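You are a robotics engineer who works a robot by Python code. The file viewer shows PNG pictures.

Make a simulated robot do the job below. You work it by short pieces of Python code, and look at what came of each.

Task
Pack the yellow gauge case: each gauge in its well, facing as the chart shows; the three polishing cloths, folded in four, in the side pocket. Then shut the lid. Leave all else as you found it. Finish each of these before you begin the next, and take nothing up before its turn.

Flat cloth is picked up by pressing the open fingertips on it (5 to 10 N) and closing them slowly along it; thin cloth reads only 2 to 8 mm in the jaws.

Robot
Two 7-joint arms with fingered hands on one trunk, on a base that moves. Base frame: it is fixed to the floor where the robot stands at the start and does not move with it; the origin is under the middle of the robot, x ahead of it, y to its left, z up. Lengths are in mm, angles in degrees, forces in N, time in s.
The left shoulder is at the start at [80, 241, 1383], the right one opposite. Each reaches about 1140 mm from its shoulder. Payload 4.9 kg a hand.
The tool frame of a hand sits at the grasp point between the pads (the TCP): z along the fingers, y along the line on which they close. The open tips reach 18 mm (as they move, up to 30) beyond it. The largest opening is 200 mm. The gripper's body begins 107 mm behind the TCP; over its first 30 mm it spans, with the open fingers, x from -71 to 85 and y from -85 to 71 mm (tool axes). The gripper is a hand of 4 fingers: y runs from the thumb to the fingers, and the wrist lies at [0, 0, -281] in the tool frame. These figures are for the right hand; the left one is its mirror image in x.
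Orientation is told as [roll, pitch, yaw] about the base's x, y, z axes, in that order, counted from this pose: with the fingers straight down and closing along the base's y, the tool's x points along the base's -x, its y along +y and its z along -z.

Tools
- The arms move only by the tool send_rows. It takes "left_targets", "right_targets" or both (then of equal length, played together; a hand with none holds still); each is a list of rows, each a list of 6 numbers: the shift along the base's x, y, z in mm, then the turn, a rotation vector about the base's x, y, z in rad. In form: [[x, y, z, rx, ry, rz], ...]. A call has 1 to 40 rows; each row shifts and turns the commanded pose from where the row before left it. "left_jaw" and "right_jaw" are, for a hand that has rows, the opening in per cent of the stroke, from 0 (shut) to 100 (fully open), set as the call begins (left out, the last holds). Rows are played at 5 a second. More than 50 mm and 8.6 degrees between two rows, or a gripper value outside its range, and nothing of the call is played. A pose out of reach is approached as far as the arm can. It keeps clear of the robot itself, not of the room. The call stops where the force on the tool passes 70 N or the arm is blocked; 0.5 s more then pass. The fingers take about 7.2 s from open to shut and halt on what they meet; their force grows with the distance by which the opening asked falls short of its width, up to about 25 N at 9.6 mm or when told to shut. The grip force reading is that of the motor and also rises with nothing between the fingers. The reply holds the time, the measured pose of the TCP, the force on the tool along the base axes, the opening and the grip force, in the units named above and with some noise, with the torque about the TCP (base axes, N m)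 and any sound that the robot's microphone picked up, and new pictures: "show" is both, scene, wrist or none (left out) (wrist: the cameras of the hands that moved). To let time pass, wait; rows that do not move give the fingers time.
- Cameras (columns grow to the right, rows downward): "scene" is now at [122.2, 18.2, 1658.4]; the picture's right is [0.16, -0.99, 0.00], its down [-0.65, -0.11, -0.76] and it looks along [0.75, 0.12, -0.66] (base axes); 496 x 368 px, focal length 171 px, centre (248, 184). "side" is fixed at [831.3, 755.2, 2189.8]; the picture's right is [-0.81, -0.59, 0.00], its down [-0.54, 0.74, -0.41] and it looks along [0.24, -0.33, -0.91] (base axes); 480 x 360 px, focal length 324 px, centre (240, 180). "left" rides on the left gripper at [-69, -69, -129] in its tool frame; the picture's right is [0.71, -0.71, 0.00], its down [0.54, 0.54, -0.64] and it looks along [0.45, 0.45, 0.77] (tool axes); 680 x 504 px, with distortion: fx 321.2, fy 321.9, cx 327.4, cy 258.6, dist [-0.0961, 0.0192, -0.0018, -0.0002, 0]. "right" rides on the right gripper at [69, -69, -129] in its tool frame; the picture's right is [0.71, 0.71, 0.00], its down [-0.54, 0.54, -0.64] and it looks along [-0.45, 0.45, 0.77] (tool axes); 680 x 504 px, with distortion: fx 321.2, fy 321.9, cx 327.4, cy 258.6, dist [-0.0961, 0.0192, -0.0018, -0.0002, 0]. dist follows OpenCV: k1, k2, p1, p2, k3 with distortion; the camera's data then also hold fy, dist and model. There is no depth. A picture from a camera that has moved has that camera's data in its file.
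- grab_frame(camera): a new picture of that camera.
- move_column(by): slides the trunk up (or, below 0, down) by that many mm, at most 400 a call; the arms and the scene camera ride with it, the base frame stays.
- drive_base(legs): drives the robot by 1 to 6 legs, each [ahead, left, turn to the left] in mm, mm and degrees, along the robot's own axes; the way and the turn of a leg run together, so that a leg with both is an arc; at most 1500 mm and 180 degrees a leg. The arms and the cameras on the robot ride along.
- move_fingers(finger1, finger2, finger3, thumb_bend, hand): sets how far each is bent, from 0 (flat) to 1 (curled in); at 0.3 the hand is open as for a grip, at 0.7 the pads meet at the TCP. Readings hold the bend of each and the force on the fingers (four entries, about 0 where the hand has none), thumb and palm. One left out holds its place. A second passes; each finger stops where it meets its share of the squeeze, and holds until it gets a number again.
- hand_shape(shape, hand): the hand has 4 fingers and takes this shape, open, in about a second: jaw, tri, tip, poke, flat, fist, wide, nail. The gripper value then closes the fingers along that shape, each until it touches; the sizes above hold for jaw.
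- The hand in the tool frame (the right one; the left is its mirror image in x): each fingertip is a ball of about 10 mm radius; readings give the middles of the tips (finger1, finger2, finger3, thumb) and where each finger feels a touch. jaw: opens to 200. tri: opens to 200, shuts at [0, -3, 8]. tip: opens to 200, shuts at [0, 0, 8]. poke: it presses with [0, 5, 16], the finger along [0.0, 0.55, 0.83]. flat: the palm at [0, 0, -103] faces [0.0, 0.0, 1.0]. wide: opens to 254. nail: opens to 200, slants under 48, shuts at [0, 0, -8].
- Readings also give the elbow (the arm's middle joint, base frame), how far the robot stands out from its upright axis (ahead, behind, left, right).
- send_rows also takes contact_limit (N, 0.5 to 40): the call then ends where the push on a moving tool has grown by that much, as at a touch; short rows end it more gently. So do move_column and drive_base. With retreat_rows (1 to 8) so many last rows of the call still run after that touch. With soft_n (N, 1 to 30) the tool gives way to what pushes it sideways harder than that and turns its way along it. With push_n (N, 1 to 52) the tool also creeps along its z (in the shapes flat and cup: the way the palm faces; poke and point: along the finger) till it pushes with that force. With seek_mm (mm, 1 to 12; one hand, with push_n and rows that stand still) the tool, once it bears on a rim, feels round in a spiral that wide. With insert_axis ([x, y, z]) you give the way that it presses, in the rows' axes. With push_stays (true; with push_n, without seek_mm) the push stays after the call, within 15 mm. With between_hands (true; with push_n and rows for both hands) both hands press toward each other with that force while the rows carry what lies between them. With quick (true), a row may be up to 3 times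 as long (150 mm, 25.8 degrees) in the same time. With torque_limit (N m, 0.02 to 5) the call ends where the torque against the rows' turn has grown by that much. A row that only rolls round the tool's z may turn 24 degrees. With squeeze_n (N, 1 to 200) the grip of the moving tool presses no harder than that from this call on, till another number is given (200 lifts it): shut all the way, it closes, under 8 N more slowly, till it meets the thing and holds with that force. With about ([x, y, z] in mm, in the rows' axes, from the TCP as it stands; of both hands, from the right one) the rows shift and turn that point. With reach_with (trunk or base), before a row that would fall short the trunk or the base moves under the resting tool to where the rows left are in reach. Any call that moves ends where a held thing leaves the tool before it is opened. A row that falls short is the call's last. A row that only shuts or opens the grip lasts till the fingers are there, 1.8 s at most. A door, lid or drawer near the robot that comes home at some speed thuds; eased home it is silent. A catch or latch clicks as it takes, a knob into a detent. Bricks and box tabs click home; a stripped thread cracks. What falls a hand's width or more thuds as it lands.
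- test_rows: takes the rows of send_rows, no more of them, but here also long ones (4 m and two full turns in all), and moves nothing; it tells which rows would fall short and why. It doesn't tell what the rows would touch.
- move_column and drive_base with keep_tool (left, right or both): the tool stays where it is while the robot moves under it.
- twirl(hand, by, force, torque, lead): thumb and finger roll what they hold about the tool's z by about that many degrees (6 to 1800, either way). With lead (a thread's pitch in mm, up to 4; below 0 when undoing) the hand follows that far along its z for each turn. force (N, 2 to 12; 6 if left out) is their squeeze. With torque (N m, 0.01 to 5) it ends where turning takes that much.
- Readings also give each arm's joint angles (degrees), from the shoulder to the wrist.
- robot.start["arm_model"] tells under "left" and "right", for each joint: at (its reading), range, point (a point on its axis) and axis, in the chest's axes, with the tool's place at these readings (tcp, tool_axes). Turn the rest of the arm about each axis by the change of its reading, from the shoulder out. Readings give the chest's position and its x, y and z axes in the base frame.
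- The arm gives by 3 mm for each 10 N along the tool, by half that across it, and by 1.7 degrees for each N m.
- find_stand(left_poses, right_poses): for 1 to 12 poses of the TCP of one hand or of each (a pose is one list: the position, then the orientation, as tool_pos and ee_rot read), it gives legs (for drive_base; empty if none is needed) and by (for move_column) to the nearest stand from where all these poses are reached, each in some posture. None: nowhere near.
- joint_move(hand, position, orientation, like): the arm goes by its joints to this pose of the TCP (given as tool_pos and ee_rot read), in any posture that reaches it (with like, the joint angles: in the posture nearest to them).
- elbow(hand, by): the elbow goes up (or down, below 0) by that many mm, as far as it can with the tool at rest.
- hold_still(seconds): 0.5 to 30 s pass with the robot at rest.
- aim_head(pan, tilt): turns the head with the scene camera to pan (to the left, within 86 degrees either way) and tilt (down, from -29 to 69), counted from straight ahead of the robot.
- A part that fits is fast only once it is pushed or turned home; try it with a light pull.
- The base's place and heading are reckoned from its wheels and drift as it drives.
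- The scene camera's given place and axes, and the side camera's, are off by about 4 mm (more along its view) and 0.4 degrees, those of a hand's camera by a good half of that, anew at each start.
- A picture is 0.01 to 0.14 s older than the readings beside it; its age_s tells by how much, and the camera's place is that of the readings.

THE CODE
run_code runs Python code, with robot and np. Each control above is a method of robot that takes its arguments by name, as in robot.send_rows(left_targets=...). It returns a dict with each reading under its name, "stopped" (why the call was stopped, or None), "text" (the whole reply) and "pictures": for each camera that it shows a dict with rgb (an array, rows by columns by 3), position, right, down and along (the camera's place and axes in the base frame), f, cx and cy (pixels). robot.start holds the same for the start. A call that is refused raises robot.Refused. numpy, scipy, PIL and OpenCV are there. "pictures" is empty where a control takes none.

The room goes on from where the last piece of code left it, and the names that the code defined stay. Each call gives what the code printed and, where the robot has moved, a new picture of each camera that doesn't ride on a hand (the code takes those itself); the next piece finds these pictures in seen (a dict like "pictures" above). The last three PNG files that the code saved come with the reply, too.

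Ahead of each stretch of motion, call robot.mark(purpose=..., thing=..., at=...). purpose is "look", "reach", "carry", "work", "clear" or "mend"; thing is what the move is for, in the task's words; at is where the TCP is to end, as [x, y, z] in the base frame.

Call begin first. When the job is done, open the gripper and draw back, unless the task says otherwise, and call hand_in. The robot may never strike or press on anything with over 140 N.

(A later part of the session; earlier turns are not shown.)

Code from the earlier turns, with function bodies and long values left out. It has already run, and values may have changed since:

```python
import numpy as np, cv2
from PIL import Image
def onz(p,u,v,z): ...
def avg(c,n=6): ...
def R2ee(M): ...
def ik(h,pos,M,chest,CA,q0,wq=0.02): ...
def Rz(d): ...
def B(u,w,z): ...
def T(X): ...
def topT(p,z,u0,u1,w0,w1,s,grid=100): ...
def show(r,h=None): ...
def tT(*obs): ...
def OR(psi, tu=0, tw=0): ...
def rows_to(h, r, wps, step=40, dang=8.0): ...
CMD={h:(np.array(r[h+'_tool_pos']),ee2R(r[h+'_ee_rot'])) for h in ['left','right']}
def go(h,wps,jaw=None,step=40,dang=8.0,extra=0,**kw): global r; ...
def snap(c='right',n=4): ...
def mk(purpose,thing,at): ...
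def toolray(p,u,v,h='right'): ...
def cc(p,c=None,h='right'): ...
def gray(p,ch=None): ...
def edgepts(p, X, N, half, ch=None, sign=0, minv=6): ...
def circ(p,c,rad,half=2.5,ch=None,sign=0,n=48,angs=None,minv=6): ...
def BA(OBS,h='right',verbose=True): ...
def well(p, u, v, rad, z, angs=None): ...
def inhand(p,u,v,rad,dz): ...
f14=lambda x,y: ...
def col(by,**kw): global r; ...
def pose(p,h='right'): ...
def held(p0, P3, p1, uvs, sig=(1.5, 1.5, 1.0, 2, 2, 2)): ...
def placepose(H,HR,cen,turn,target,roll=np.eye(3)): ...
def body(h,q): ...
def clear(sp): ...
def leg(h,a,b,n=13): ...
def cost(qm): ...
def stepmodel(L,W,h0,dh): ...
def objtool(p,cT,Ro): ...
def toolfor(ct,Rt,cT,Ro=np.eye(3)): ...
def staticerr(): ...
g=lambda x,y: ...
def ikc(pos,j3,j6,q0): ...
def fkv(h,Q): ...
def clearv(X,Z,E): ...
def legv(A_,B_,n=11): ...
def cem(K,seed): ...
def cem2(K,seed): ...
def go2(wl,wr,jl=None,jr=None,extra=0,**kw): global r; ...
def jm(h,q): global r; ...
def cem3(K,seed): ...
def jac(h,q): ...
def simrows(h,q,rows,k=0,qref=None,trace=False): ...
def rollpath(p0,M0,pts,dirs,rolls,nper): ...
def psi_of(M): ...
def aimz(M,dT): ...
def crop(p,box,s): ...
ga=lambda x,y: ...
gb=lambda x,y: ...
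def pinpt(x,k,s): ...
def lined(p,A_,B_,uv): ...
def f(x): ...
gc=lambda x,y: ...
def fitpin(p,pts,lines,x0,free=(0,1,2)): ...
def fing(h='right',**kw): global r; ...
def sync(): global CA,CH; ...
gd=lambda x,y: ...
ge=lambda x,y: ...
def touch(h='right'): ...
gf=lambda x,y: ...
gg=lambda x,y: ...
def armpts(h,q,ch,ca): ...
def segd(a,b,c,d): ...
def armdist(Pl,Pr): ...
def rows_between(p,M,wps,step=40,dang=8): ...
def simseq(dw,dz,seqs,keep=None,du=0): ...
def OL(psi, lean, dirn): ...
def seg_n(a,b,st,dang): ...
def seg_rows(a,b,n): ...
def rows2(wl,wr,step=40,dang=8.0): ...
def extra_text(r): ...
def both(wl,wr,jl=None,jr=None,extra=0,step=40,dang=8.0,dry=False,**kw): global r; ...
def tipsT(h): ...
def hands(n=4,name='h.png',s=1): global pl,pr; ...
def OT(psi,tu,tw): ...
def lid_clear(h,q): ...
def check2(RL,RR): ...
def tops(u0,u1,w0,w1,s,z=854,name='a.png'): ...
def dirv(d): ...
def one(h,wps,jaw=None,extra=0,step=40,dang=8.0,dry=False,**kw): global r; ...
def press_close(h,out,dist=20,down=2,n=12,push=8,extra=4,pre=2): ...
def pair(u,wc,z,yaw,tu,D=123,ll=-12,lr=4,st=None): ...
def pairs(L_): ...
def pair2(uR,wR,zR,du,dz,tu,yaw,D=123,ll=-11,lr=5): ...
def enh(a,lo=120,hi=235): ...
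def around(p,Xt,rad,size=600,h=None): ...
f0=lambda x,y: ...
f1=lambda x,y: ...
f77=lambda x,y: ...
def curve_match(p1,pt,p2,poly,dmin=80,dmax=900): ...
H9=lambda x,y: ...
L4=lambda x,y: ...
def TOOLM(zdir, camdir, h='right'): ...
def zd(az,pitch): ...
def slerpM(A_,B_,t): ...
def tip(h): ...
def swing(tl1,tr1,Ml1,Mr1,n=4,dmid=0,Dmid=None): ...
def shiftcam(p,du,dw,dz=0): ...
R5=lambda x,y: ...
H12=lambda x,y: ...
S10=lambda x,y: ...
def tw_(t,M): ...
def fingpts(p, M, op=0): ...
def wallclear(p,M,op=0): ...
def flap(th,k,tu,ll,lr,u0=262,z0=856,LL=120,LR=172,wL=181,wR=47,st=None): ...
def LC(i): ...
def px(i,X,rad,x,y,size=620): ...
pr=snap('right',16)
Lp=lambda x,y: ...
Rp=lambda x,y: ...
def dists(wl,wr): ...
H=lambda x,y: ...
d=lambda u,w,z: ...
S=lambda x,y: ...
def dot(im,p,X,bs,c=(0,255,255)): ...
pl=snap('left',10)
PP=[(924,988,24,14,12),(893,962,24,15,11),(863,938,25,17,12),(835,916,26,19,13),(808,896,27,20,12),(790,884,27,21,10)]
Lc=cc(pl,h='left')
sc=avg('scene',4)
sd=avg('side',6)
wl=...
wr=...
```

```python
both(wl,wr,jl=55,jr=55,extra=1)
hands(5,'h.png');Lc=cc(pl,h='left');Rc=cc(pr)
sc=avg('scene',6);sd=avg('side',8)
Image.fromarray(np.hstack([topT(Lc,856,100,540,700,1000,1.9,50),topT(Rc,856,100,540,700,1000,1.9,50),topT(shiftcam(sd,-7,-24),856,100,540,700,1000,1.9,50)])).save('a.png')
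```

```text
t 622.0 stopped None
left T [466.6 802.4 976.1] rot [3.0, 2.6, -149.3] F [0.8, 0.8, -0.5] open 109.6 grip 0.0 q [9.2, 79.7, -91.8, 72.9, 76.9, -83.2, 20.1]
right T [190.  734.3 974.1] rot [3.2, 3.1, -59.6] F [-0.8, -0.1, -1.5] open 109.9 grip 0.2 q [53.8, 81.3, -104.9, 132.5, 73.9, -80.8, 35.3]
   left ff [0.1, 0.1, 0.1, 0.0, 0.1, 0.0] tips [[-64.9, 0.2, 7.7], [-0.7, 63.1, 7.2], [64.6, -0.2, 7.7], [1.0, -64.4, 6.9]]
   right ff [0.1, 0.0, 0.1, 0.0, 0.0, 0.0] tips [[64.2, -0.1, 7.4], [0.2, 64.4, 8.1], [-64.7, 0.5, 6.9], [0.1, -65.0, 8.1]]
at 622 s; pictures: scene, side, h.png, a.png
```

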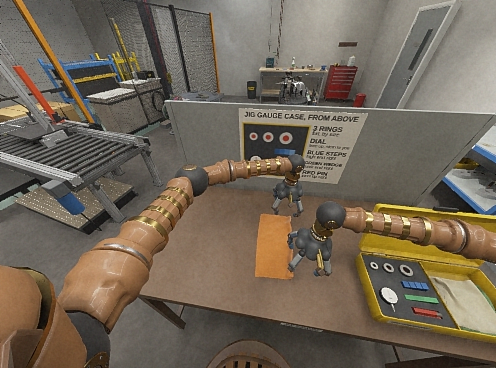

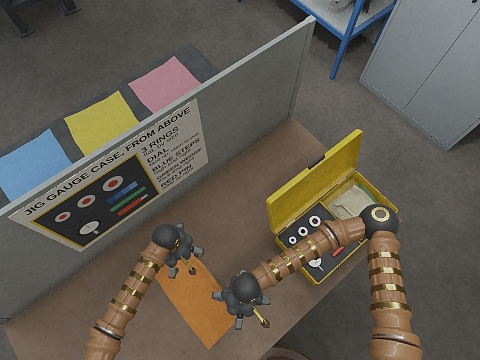

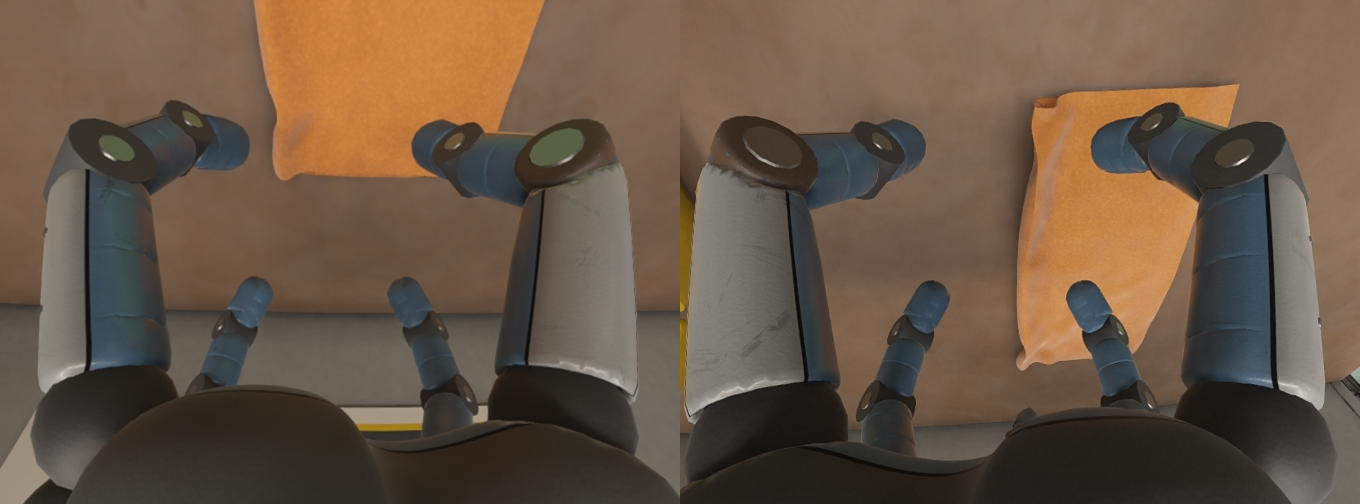

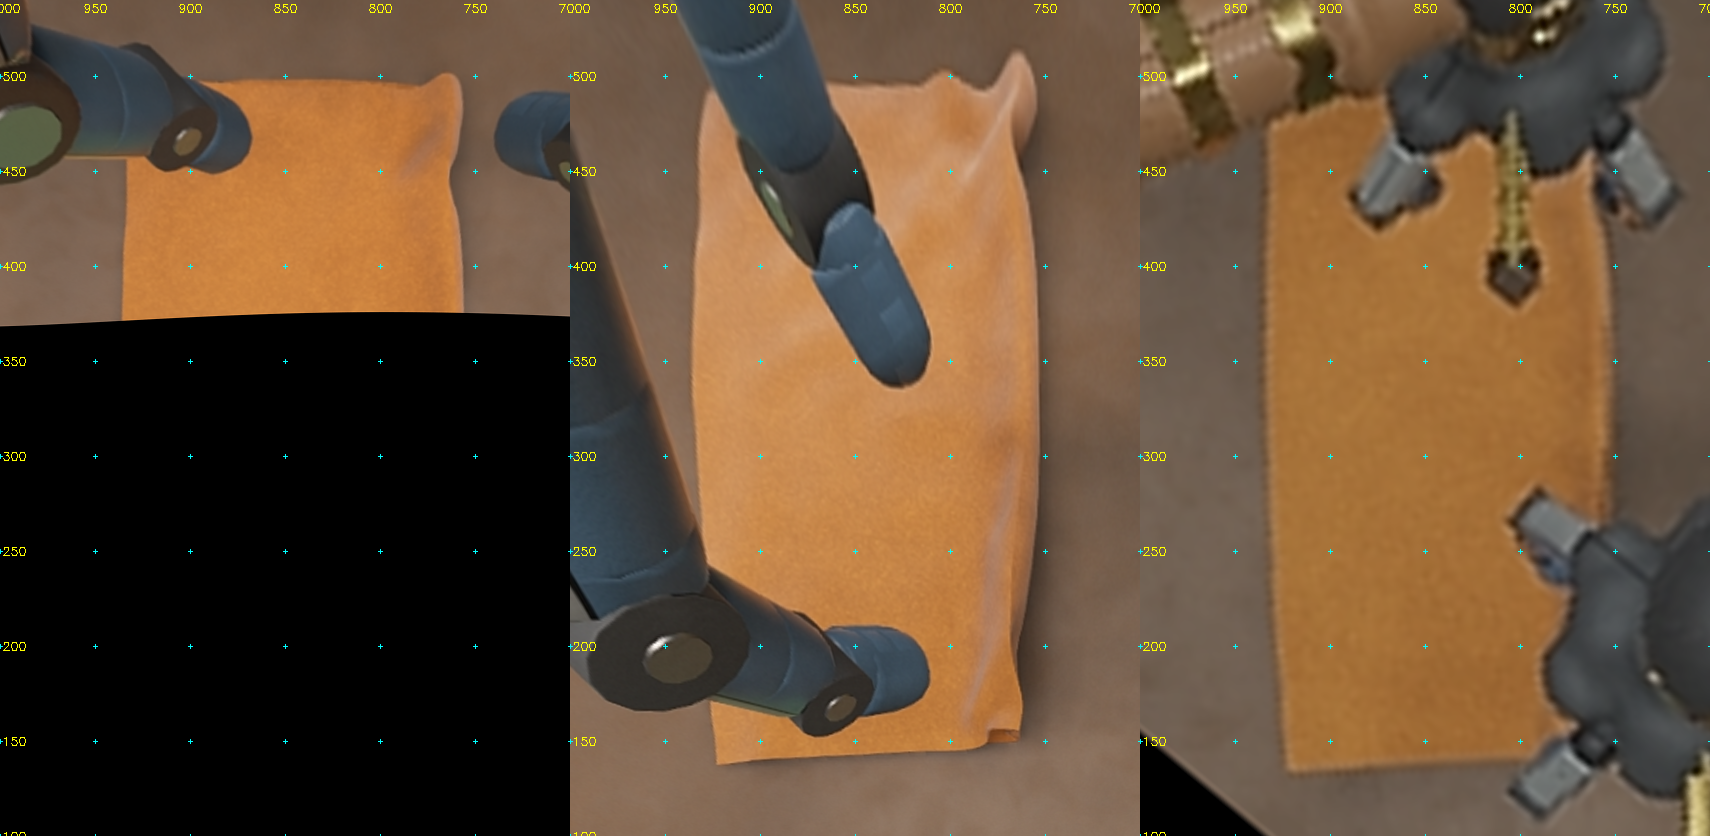

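```python
ML=OL(-133,2,92);MR=OL(-43,2,-88)
mk('reach','orange polishing cloth',B(322,721,873))
wl=[(B(415,920,955),OR(-134,2,1),30),(B(317,954,900),ML,28)]
wr=[(B(235,716,955),OR(-44,0,1)),(B(323,721,900),MR)]
print(dists(wl,wr))
both(wl,wr,jl=62,jr=62,extra=1)
hands(4,'h.png');Lc=cc(pl,h='left');Rc=cc(pr);tops(180,460,680,1000,2.3,z=856);print(tipsT('left'),tipsT('right'))
```

```text
[265, 261, 260, 263, 269, 250, 235, 224, 219, 219]
t 625.1 stopped None
left T [314.1 957.  902.5] rot [-1.3, 1.2, -147.1] F [1.2, 0.9, -1.2] open 123.5 grip 0.1 q [33.6, 73.7, -102.1, 105.6, 70.3, -84.9, 32.7]
right T [322.7 722.2 900.3] rot [-1.2, -1.2, -57.8] F [1.5, -1.1, -0.3] open 123.2 grip 0.0 q [43.5, 79.6, -107.6, 107.9, 73.4, -78.3, 21.1]
   left ff [0.0, 0.1, 0.0, 0.0, 0.0, 0.1] tips [[-72.1, 0.4, 7.9], [0.2, 70.2, 8.1], [72.5, 0.2, 8.5], [0.1, -71.9, 7.8]]
   right ff [0.0, 0.0, 0.0, 0.0, 0.0, 0.1] tips [[71.2, -0.2, 8.1], [0.4, 70.4, 7.6], [-70.8, 0.2, 7.9], [0.4, -70.6, 7.6]]
[[ 265.5  904.   893.1]
 [ 365.8  909.8  892.8]
 [ 363.4 1010.4  895.5]
 [ 261.3 1006.   896.3]] [[270.9 770.7 890.7]
 [370.8 773.3 891.2]
 [374.3 673.4 893.9]
 [273.9 670.9 894.2]]
at 625 s; pictures: scene, side, h.png, a.png
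```

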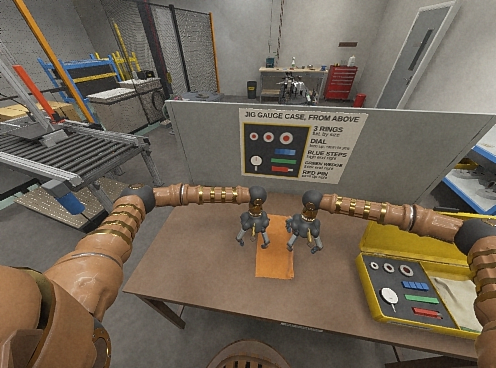

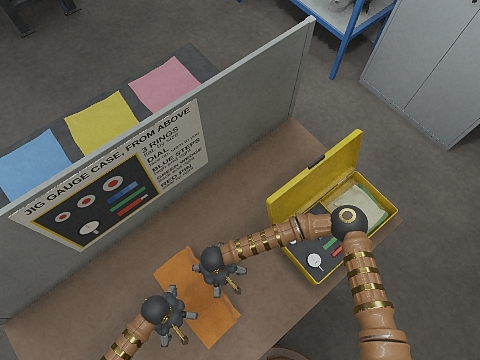

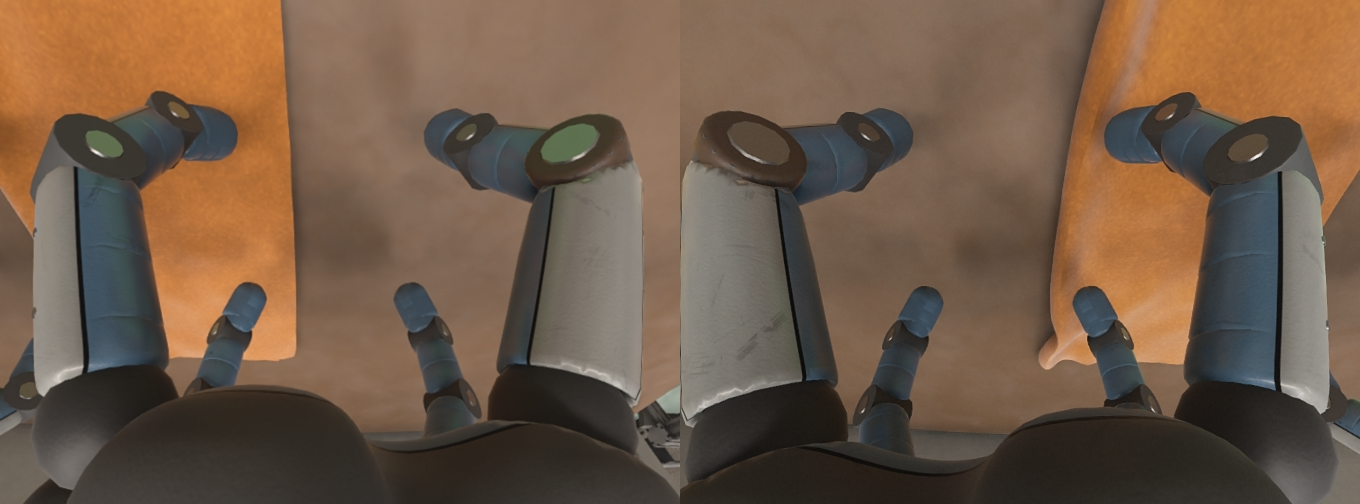

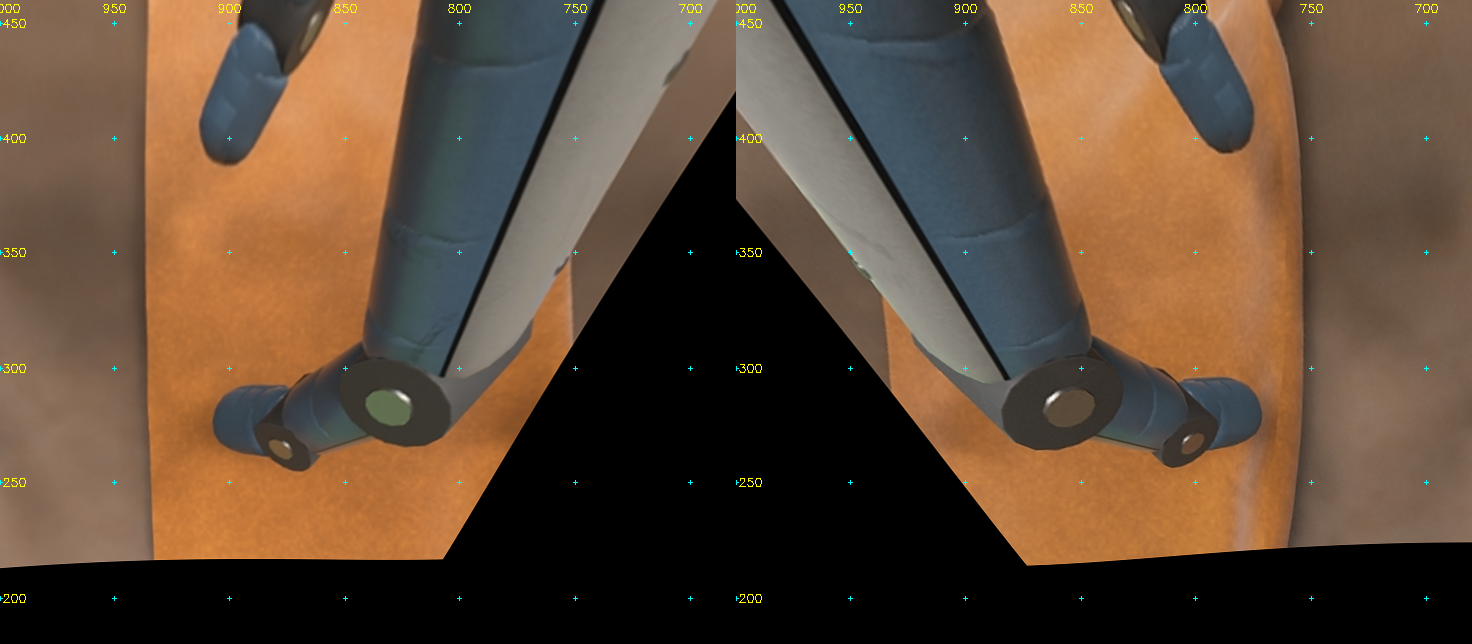

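```python
mk('work','orange polishing cloth',B(321,765,871))
both([(B(318.5,950,873),ML,12)],[(B(323,721,873),MR)])
both([CMD['left']],[CMD['right']],extra=1,push_n=9)
print(tipsT('left'),tipsT('right'))
pL,pR=CMD['left'][0],CMD['right'][0];n=21
ML2=OL(-133,3,-88);MR2=OL(-43,3,92)
wl=[(pL+d(1.5,-41,-5),ML2,np.linalg.norm([1.5,42,5])/n+0.01)];wr=[(pR+d(-1.5,42,-5),MR2)]
print(dists(wl,wr))
both(wl,wr,jl=0,jr=0,extra=6,push_n=9)
print(tipsT('left'),tipsT('right'))
hands(3,'h.png')
```

```text
t 626.1 stopped None
left T [315.2 953.2 874.7] rot [-1.3, 1.3, -147.1] F [1.2, 0.8, -0.2] open 123.5 grip 0.1 q [32.8, 72.4, -104.0, 103.5, 68.8, -82.8, 32.3]
right T [323.  721.9 872.9] rot [-1.2, -1.1, -57.8] F [-0.5, -1.2, 1.6] open 123.4 grip 0.1 q [43.2, 77.7, -109.2, 106.1, 71.3, -77.0, 20.6]
   left ff [0.0, 0.0, 0.0, 0.0, 0.1, 0.1] tips [[-72.1, 0.4, 7.9], [0.2, 70.2, 8.1], [72.5, 0.2, 8.5], [0.1, -71.9, 7.8]]
   right ff [0.0, 0.0, 0.0, 0.0, 0.1, 0.0] tips [[72.1, -0.3, 7.3], [0.4, 70.4, 7.6], [-70.8, 0.2, 7.9], [0.4, -70.6, 7.6]]
t 627.1 stopped None
left T [315.6 952.9 871.3] rot [-0.6, 1.0, -147.1] F [0.4, 0.5, 7.8] open 123.5 grip 0.0 q [33.1, 72.0, -104.1, 103.4, 68.2, -82.1, 32.0]
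right T [322.8 721.6 871.5] rot [-1.1, -0.9, -57.9] F [0.4, -1.4, 4.7] open 123.4 grip 0.1 q [43.3, 77.4, -109.2, 105.8, 71.4, -76.8, 20.2]
   left ff [0.0, 0.0, 0.1, 0.0, 0.1, 0.1] tips [[-72.1, 0.4, 7.9], [0.2, 70.2, 8.1], [72.5, 0.2, 8.5], [0.1, -71.9, 7.8]]
   right ff [0.0, 0.0, 0.0, 0.1, 0.0, 0.0] tips [[72.1, -0.3, 7.3], [0.4, 70.4, 7.6], [-70.8, 0.2, 7.9], [0.4, -70.6, 7.6]]
[[ 267.1  899.8  862.1]
 [ 367.4  905.6  862.5]
 [ 365.  1006.2  864.1]
 [ 262.9 1001.9  864.3]] [[270.3 770.9 863.1]
 [370.9 772.8 862.5]
 [374.2 672.9 864.7]
 [273.9 670.5 865.3]]
[217, 215, 213, 211, 209, 207, 204, 201, 197, 194, 191, 188, 184, 181, 178, 175, 171, 168, 165, 162, 158]
t 633.0 stopped None
left T [317.5 912.  869.8] rot [1.8, -1.6, -147.3] F [1.5, 0.5, 7.9] open 6.4 grip 24.8 q [30.5, 69.9, -102.0, 101.5, 67.9, -80.5, 32.0]
right T [320.6 763.1 874.3] rot [1.7, 1.5, -57.2] F [0.1, -2.9, 7.8] open 0.0 grip 24.8 q [41.4, 75.3, -107.1, 105.8, 71.4, -76.0, 20.8]
   left ff [0.0, 0.1, 2.7, 0.1, 0.0, 0.0] tips [[-19.1, -0.7, 4.4], [-0.3, 12.6, 7.4], [14.8, 1.3, 8.0], [0.2, -6.2, 8.0]]
   right ff [0.1, 0.0, 0.0, 0.0, 0.0, 0.0] tips [[15.5, 1.6, 9.4], [-0.4, 14.7, 8.8], [-10.1, 0.1, 12.6], [0.0, -6.7, 11.5]]
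[[304.  898.3 865.9]
 [326.5 902.9 862.8]
 [328.5 921.6 861.4]
 [313.1 916.  861.6]] [[310.3 775.2 865.4]
 [330.9 774.  865.9]
 [328.1 756.8 861.4]
 [316.1 758.6 862.6]]
at 633 s; pictures: scene, side, h.png
```

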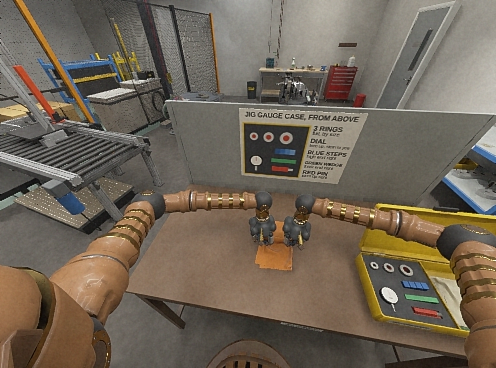

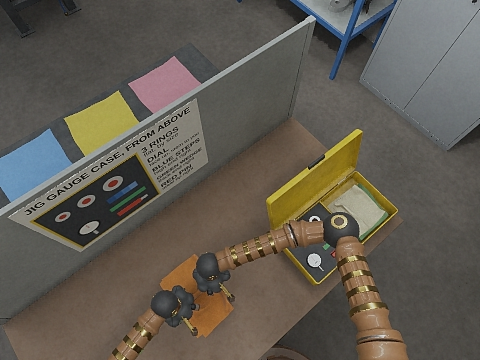

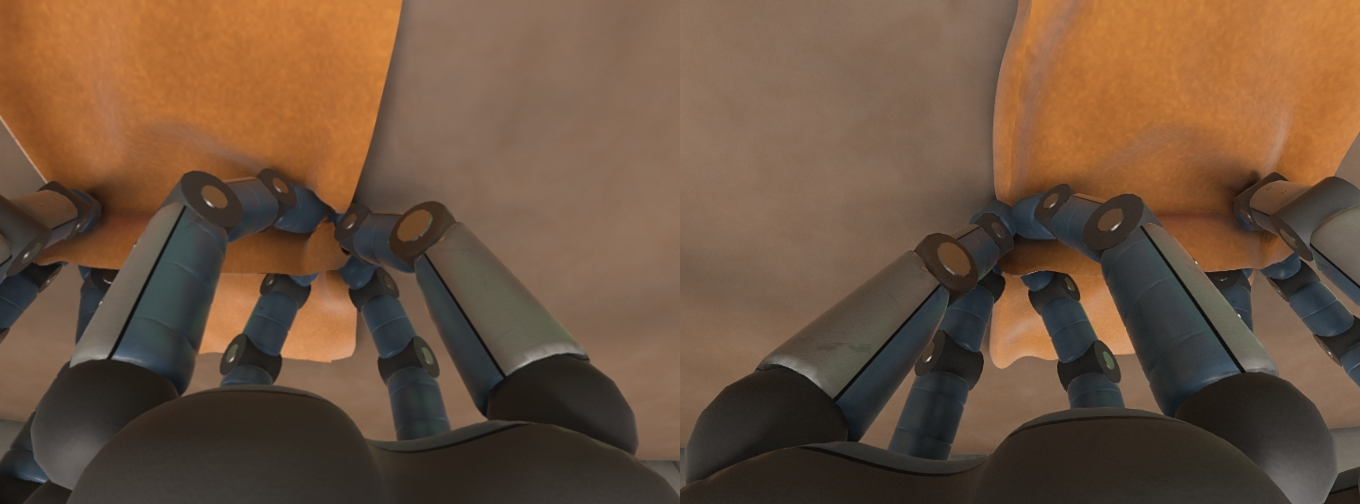

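```python
sync();mk('carry','orange polishing cloth',B(315,760,1075))
wl=[(B(318,912,896),OR(-133,0,-4),8),(B(317,910,975),OR(-134,0,-6),20),(B(315,908,1062),OR(-135,0,-8),24)]
wr=[(B(320,763,898),OR(-43,0,3)),(B(318,761,977),OR(-44,0,3)),(B(315,759,1063),OR(-45,0,4))]
both(wl,wr,extra=2)
hands(4,'h.png');hands(4,'h.png');Lc=cc(pl,h='left');Rc=cc(pr)
a=crop(pl,(170,70,430,300),3);b=crop(pr,(270,70,530,300),3)
Image.fromarray(enh(np.hstack([a,b]),20,220)).save('a.png')
```

```text
t 636.0 stopped None
left T [ 314.5  908.6 1059. ] rot [5.3, -5.8, -149.7] F [1.2, -0.2, -1.0] open 6.2 grip 24.2 q [33.5, 79.7, -87.4, 111.1, 83.1, -88.5, 32.3]
right T [ 315.1  759.8 1059.4] rot [3.2, 3.1, -59.1] F [1.0, 0.5, -0.6] open 0.0 grip 25.0 q [44.7, 86.0, -92.2, 115.1, 86.6, -85.5, 24.8]
   left ff [0.0, 0.0, 0.1, 0.0, 0.0, 0.0] tips [[-17.8, -0.9, 5.0], [-0.3, 12.6, 7.4], [14.8, 1.3, 8.0], [0.2, -6.2, 8.0]]
   right ff [0.1, 0.0, 0.0, 0.0, 0.0, 0.0] tips [[12.6, 0.9, 8.2], [-0.4, 14.7, 8.8], [-10.1, 0.1, 12.6], [0.0, -6.7, 11.5]]
at 638 s; pictures: scene, side, h.png, a.png
```

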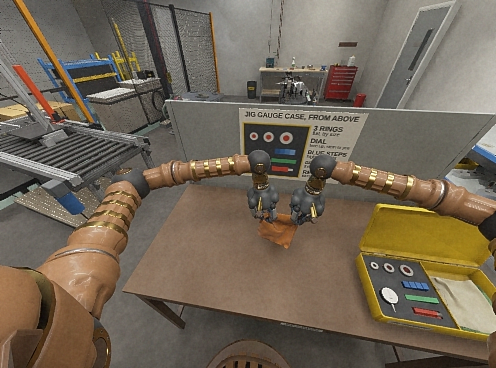

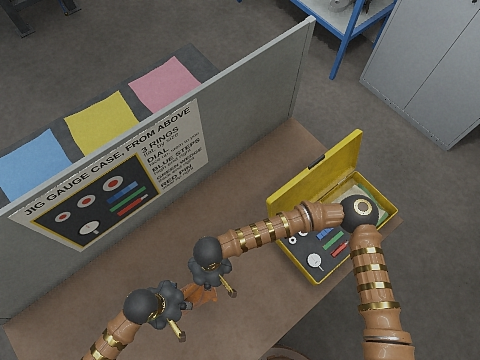

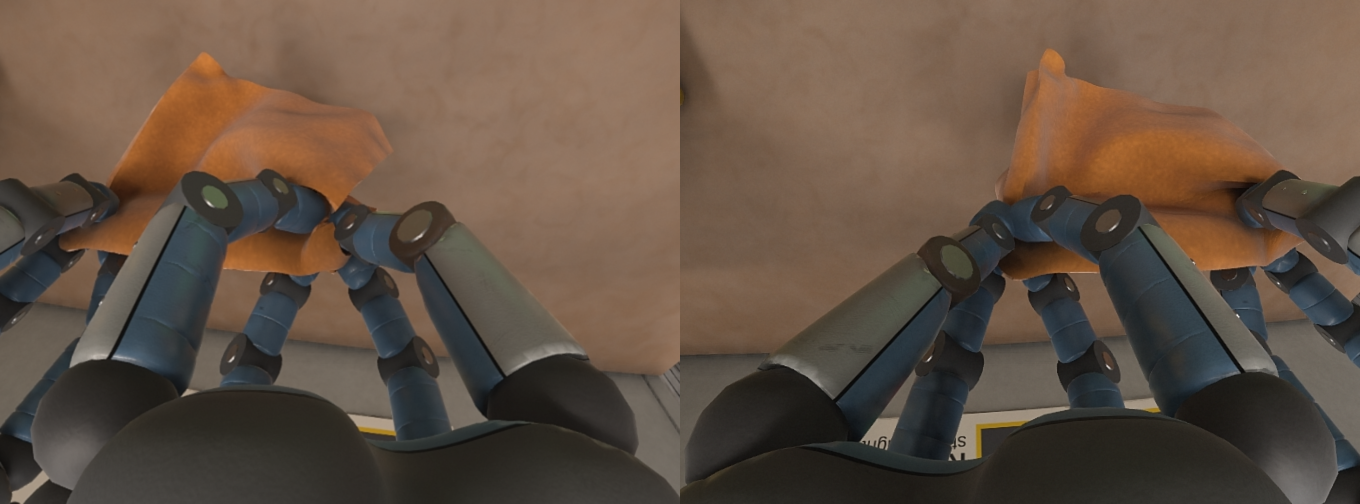

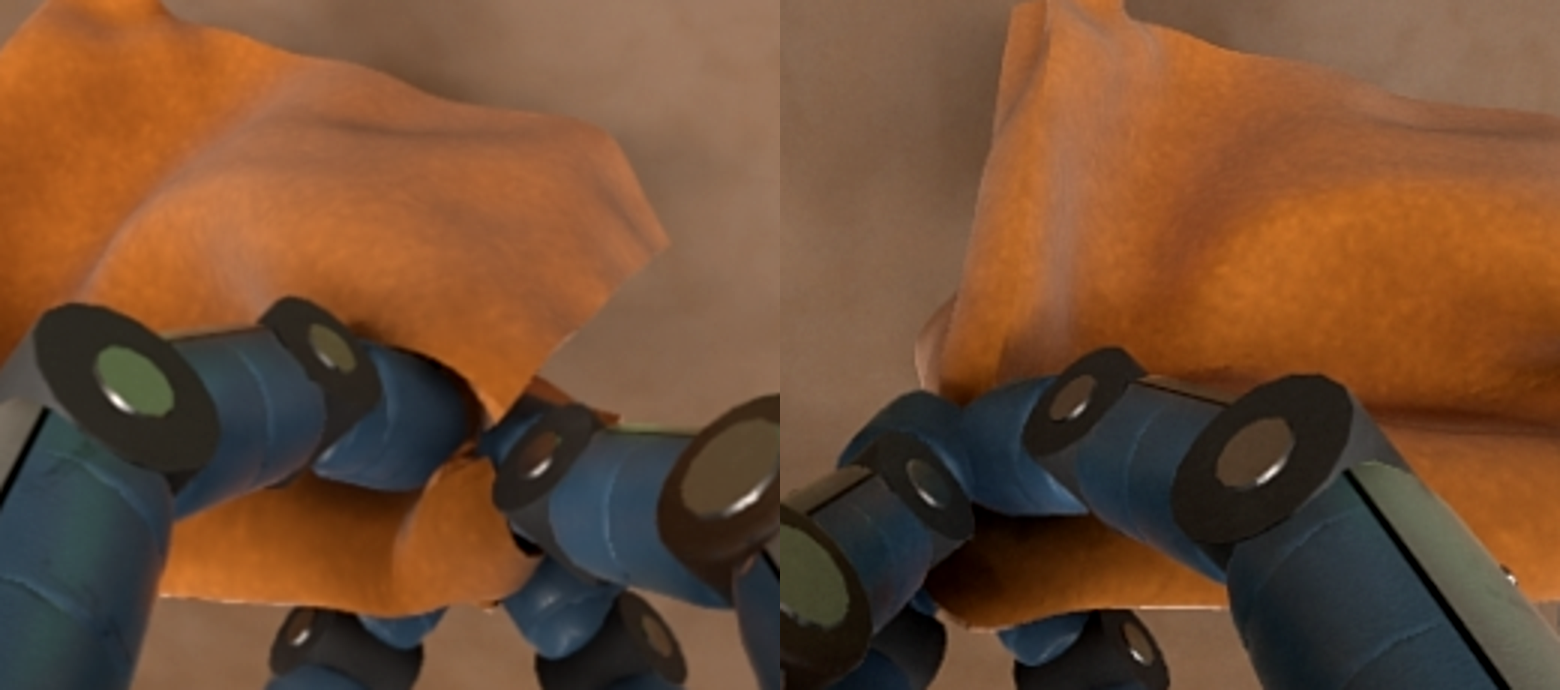

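```python
print('crease corner',tT((Lc,204,53),(Rc,371,49)),T(Lc['position']),T(Rc['position']))
poly=[(383,75),(420,88),(480,103),(530,112),(560,135),(600,170)]
for q in [(260,86),(320,103),(372,113),(392,151)]:print(q,curve_match(Lc,q,Rc,poly))
sd=avg('side',8);sc=avg('scene',10)
x,bs=around(sd,(300,835,980),150,750);y,bh=around(sc,(300,835,980),150,750)
Image.fromarray(enh(np.hstack([x,y]),20,220)).save('a.png')
```

```text
crease corner (array([244.3, 799.8, 933.6]), [1.1, 1.1]) [ 217.81766075  925.75329147 1187.2       ] [ 216.87598153  749.14961245 1187.21398581]
(260, 86) (array([269., 839., 930.]), np.float64(0.1))
(320, 103) (array([276., 888., 947.]), np.float64(0.0))
(372, 113) (array([280., 925., 950.]), np.float64(0.2))
(392, 151) (array([292., 939., 989.]), np.float64(0.2))
at 638 s; pictures: a.png
```

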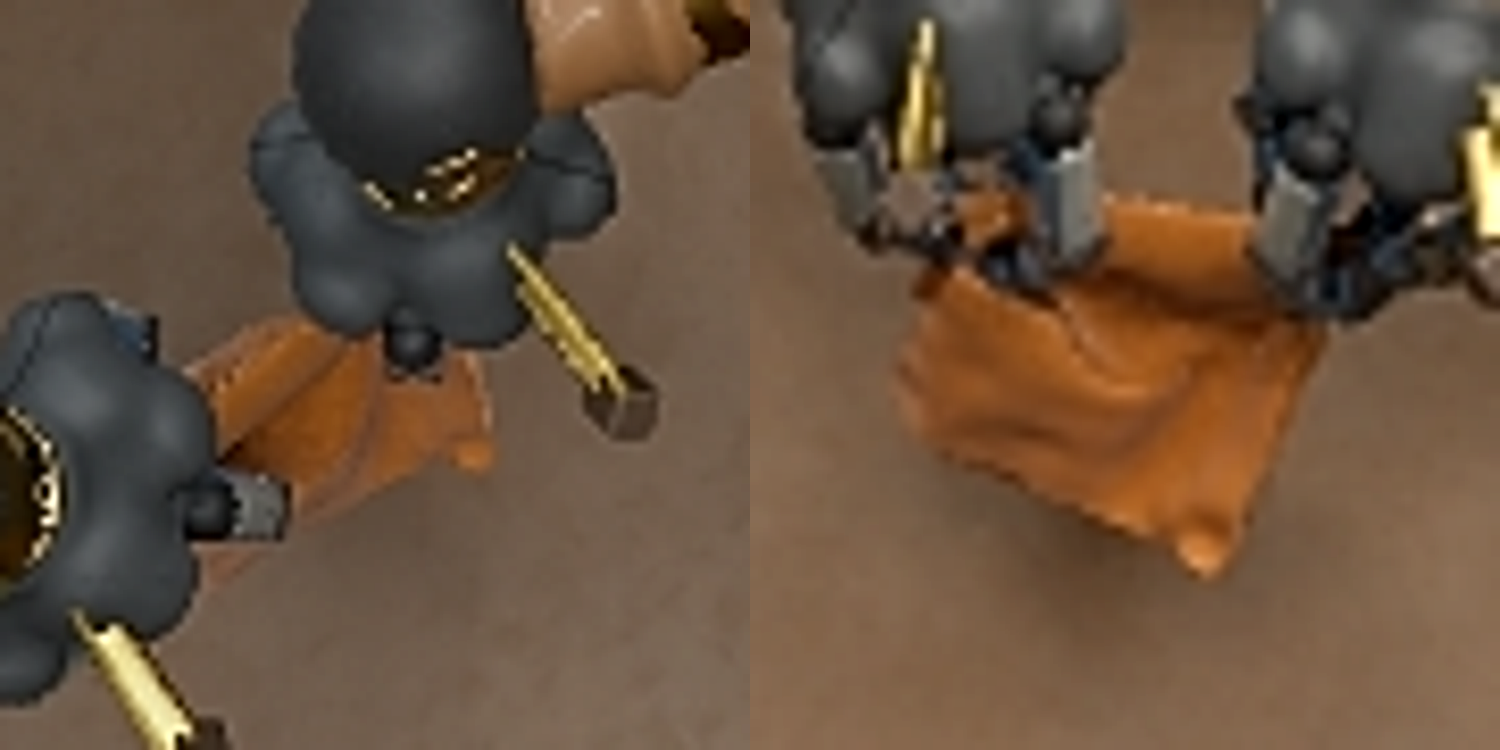

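```python
x,y=pair2(320,700,1128,0,0,24,0,D=151,ll=-8,lr=5)
both([x+(14,)],[y],dry=True)
both([x+(14,)],[y],extra=2)
hands(4,'h.png');hands(4,'h.png');Lc=cc(pl,h='left');Rc=cc(pr)
```

```text
rows 7 min d 171 end L [ 28.  86. -87. 124.  64. -89.  50.] R [ 59.  89. -89. 134.  68. -80.  31.] J4 range 113.0 124.0 118.0 134.0
lid L [358, 351, 344, 336, 329, 322, 315]
lid R [198, 190, 183, 176, 169, 163, 156]
['every row is in reach']
t 640.3 stopped None
left T [ 319.6  851.  1124.6] rot [22.6, 10.8, -147.5] F [-0.3, -0.4, -1.2] open 6.2 grip 25.0 q [28.1, 85.3, -87.7, 123.6, 62.8, -88.6, 49.9]
right T [ 319.5  700.7 1124.4] rot [20.8, -13.0, -61.6] F [0.0, 0.8, -1.4] open 0.0 grip 25.1 q [58.5, 89.1, -90.1, 133.5, 67.2, -79.5, 31.3]
   left ff [0.1, 0.1, 0.1, 0.0, 0.0, 0.0] tips [[-17.8, -0.9, 5.0], [0.2, 12.5, 7.1], [14.8, 1.3, 8.0], [0.2, -6.2, 8.0]]
   right ff [0.0, 0.0, 0.1, 0.0, 0.0, 0.0] tips [[12.7, 1.4, 7.6], [-0.4, 14.7, 8.8], [-10.1, 0.1, 12.6], [0.2, -6.9, 11.0]]
at 643 s; pictures: scene, side, h.png
```

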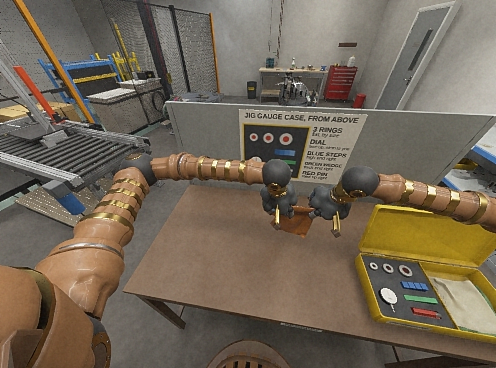

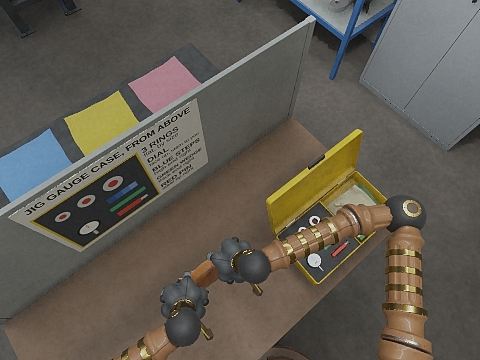

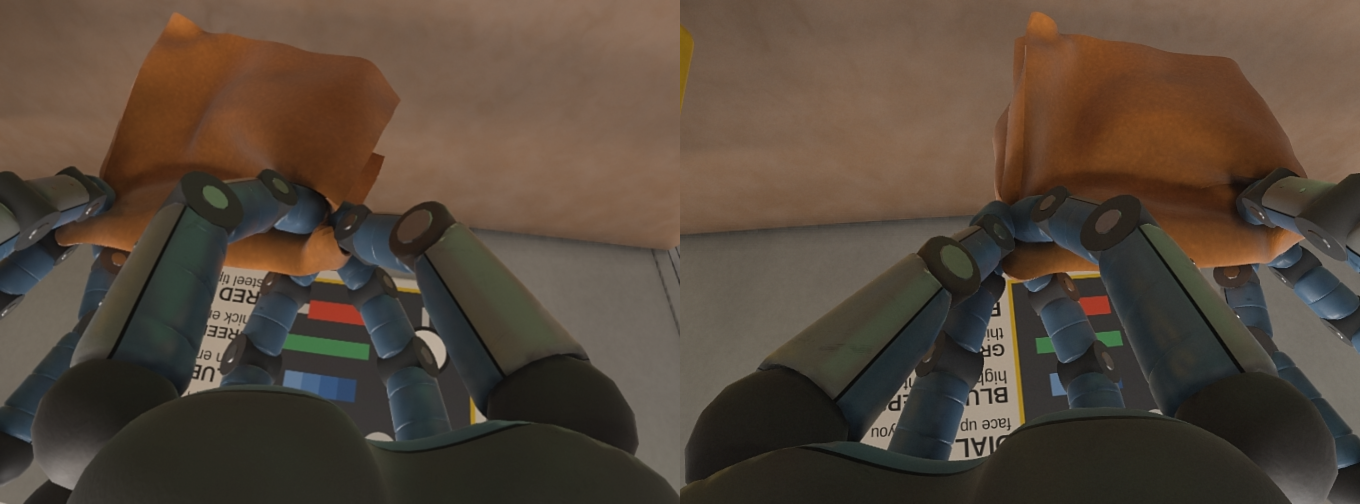

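```python
hands(6,'h.png');Lc=cc(pl,h='left');Rc=cc(pr)
a=crop(pl,(90,0,420,290),3);b=crop(pr,(300,0,630,290),3)
Image.fromarray(enh(np.hstack([a,b]),20,170)).save('a.png')
print('crease corner',tT((Lc,174,13),(Rc,357,13)),T(Lc['position']),T(Rc['position']))
print('open corner',tT((Lc,367,60),(Rc,553,60)))
for uv in [(384,155),(400,99)]:print(uv,[T(onz(Lc,*uv,z)).round() for z in (960,985,1010,1040)])
for uv in [(318,120),(314,145)]:print(uv,[T(onz(Rc,*uv,z)).round() for z in (960,985,1010,1040)])
print(tip('left'),tip('right'))
```

```text
crease corner (array([280.5, 730.5, 985. ]), [0.6, 0.6]) [ 179.1999696   865.45508312 1202.1       ] [ 178.20975666  690.34079518 1202.29901729]
open corner (array([ 293.2,  860.1, 1012. ]), [0.4, 0.4])
(384, 155) [array([423., 883., 960.]), array([398., 881., 985.]), array([ 373.,  879., 1010.]), array([ 343.,  877., 1040.])]
(400, 99) [array([357., 889., 960.]), array([339., 886., 985.]), array([ 320.,  884., 1010.]), array([ 298.,  881., 1040.])]
(318, 120) [array([383., 708., 960.]), array([362., 706., 985.]), array([ 340.,  704., 1010.]), array([ 315.,  702., 1040.])]
(314, 145) [array([413., 704., 960.]), array([389., 703., 985.]), array([ 365.,  701., 1010.]), array([ 336.,  699., 1040.])]
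[ 323.64860577  849.78379808 1119.86313765] [ 323.6559301   700.7616521  1119.81134558]
at 643 s; pictures: h.png, a.png
```

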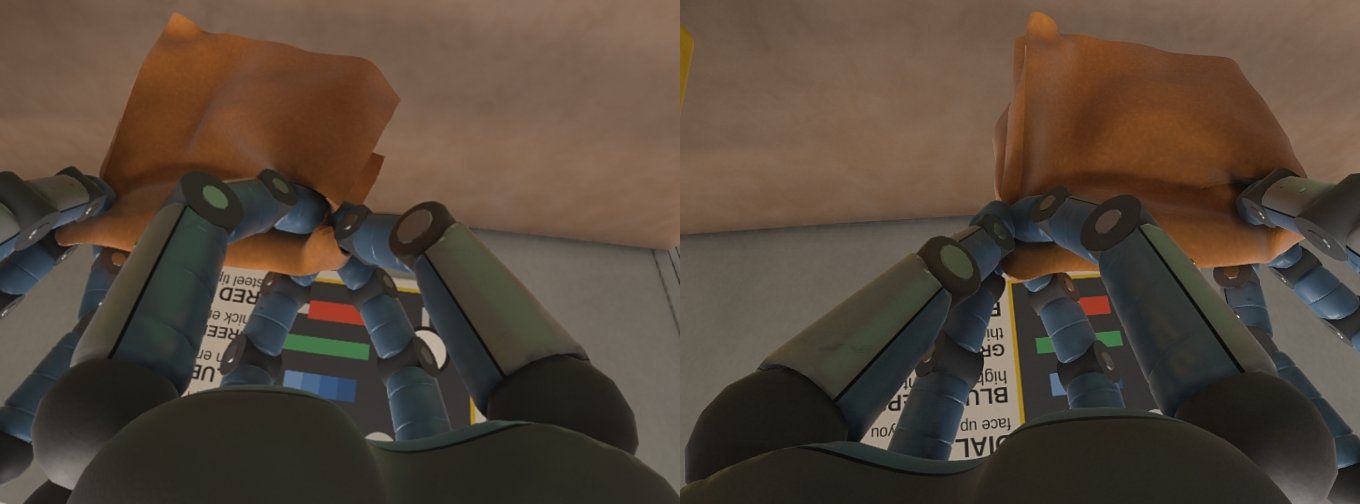

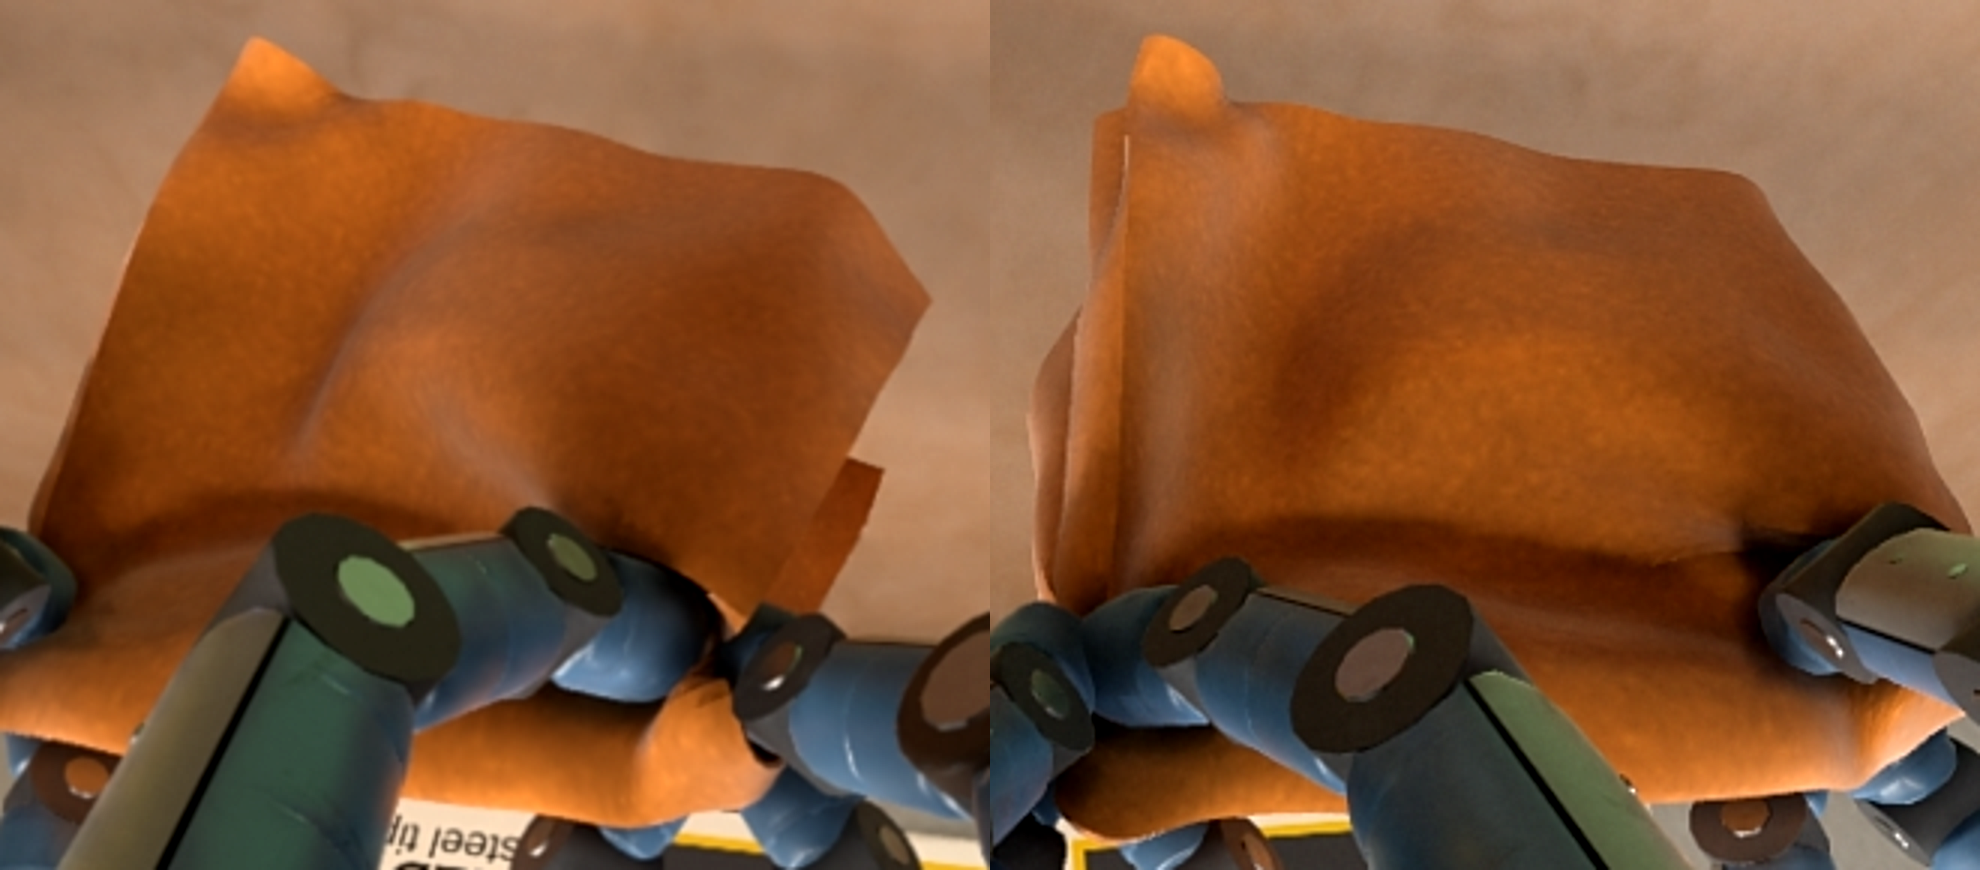

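```python
mk('look','orange polishing cloth',B(320,855,1127))
x=tw_(tip('left'),OR(-118,22,-30))
one('left',[x],dry=True)
one('left',[x],extra=1)
hands(4,'h.png');pl=snap('left',8);Lc=cc(pl,h='left');print(T(Lc['position']))
Image.fromarray(enh(crop(pl,(130,0,520,300),3),15,170)).save('a.png')
```

```text
rows 4 min d 183 end L [ 42.  71. -84. 128.  60. -74.  56.] R [ 59.  89. -90. 134.  67. -79.  31.] J4 range 125.0 128.0 133.0 134.0
lid L [320, 326, 332, 337]
lid R [155, 155, 155, 155]
['every row is in reach']
t 643.9 stopped None
left T [ 320.   854.1 1123.8] rot [34.3, -15.1, -137.7] F [0.1, -2.4, -1.4] open 6.1 grip 24.8 q [41.9, 70.7, -84.0, 128.1, 59.7, -73.7, 55.2]
   ff [0.1, 0.0, 0.0, 0.0, 0.1, 0.0] tips [[-17.8, -0.9, 5.0], [-1.8, 12.6, 6.6], [13.6, 3.4, 8.1], [0.2, -6.2, 8.0]] []
[ 185.24707595  883.3202029  1206.6       ]
at 645 s; pictures: scene, side, h.png, a.png
```

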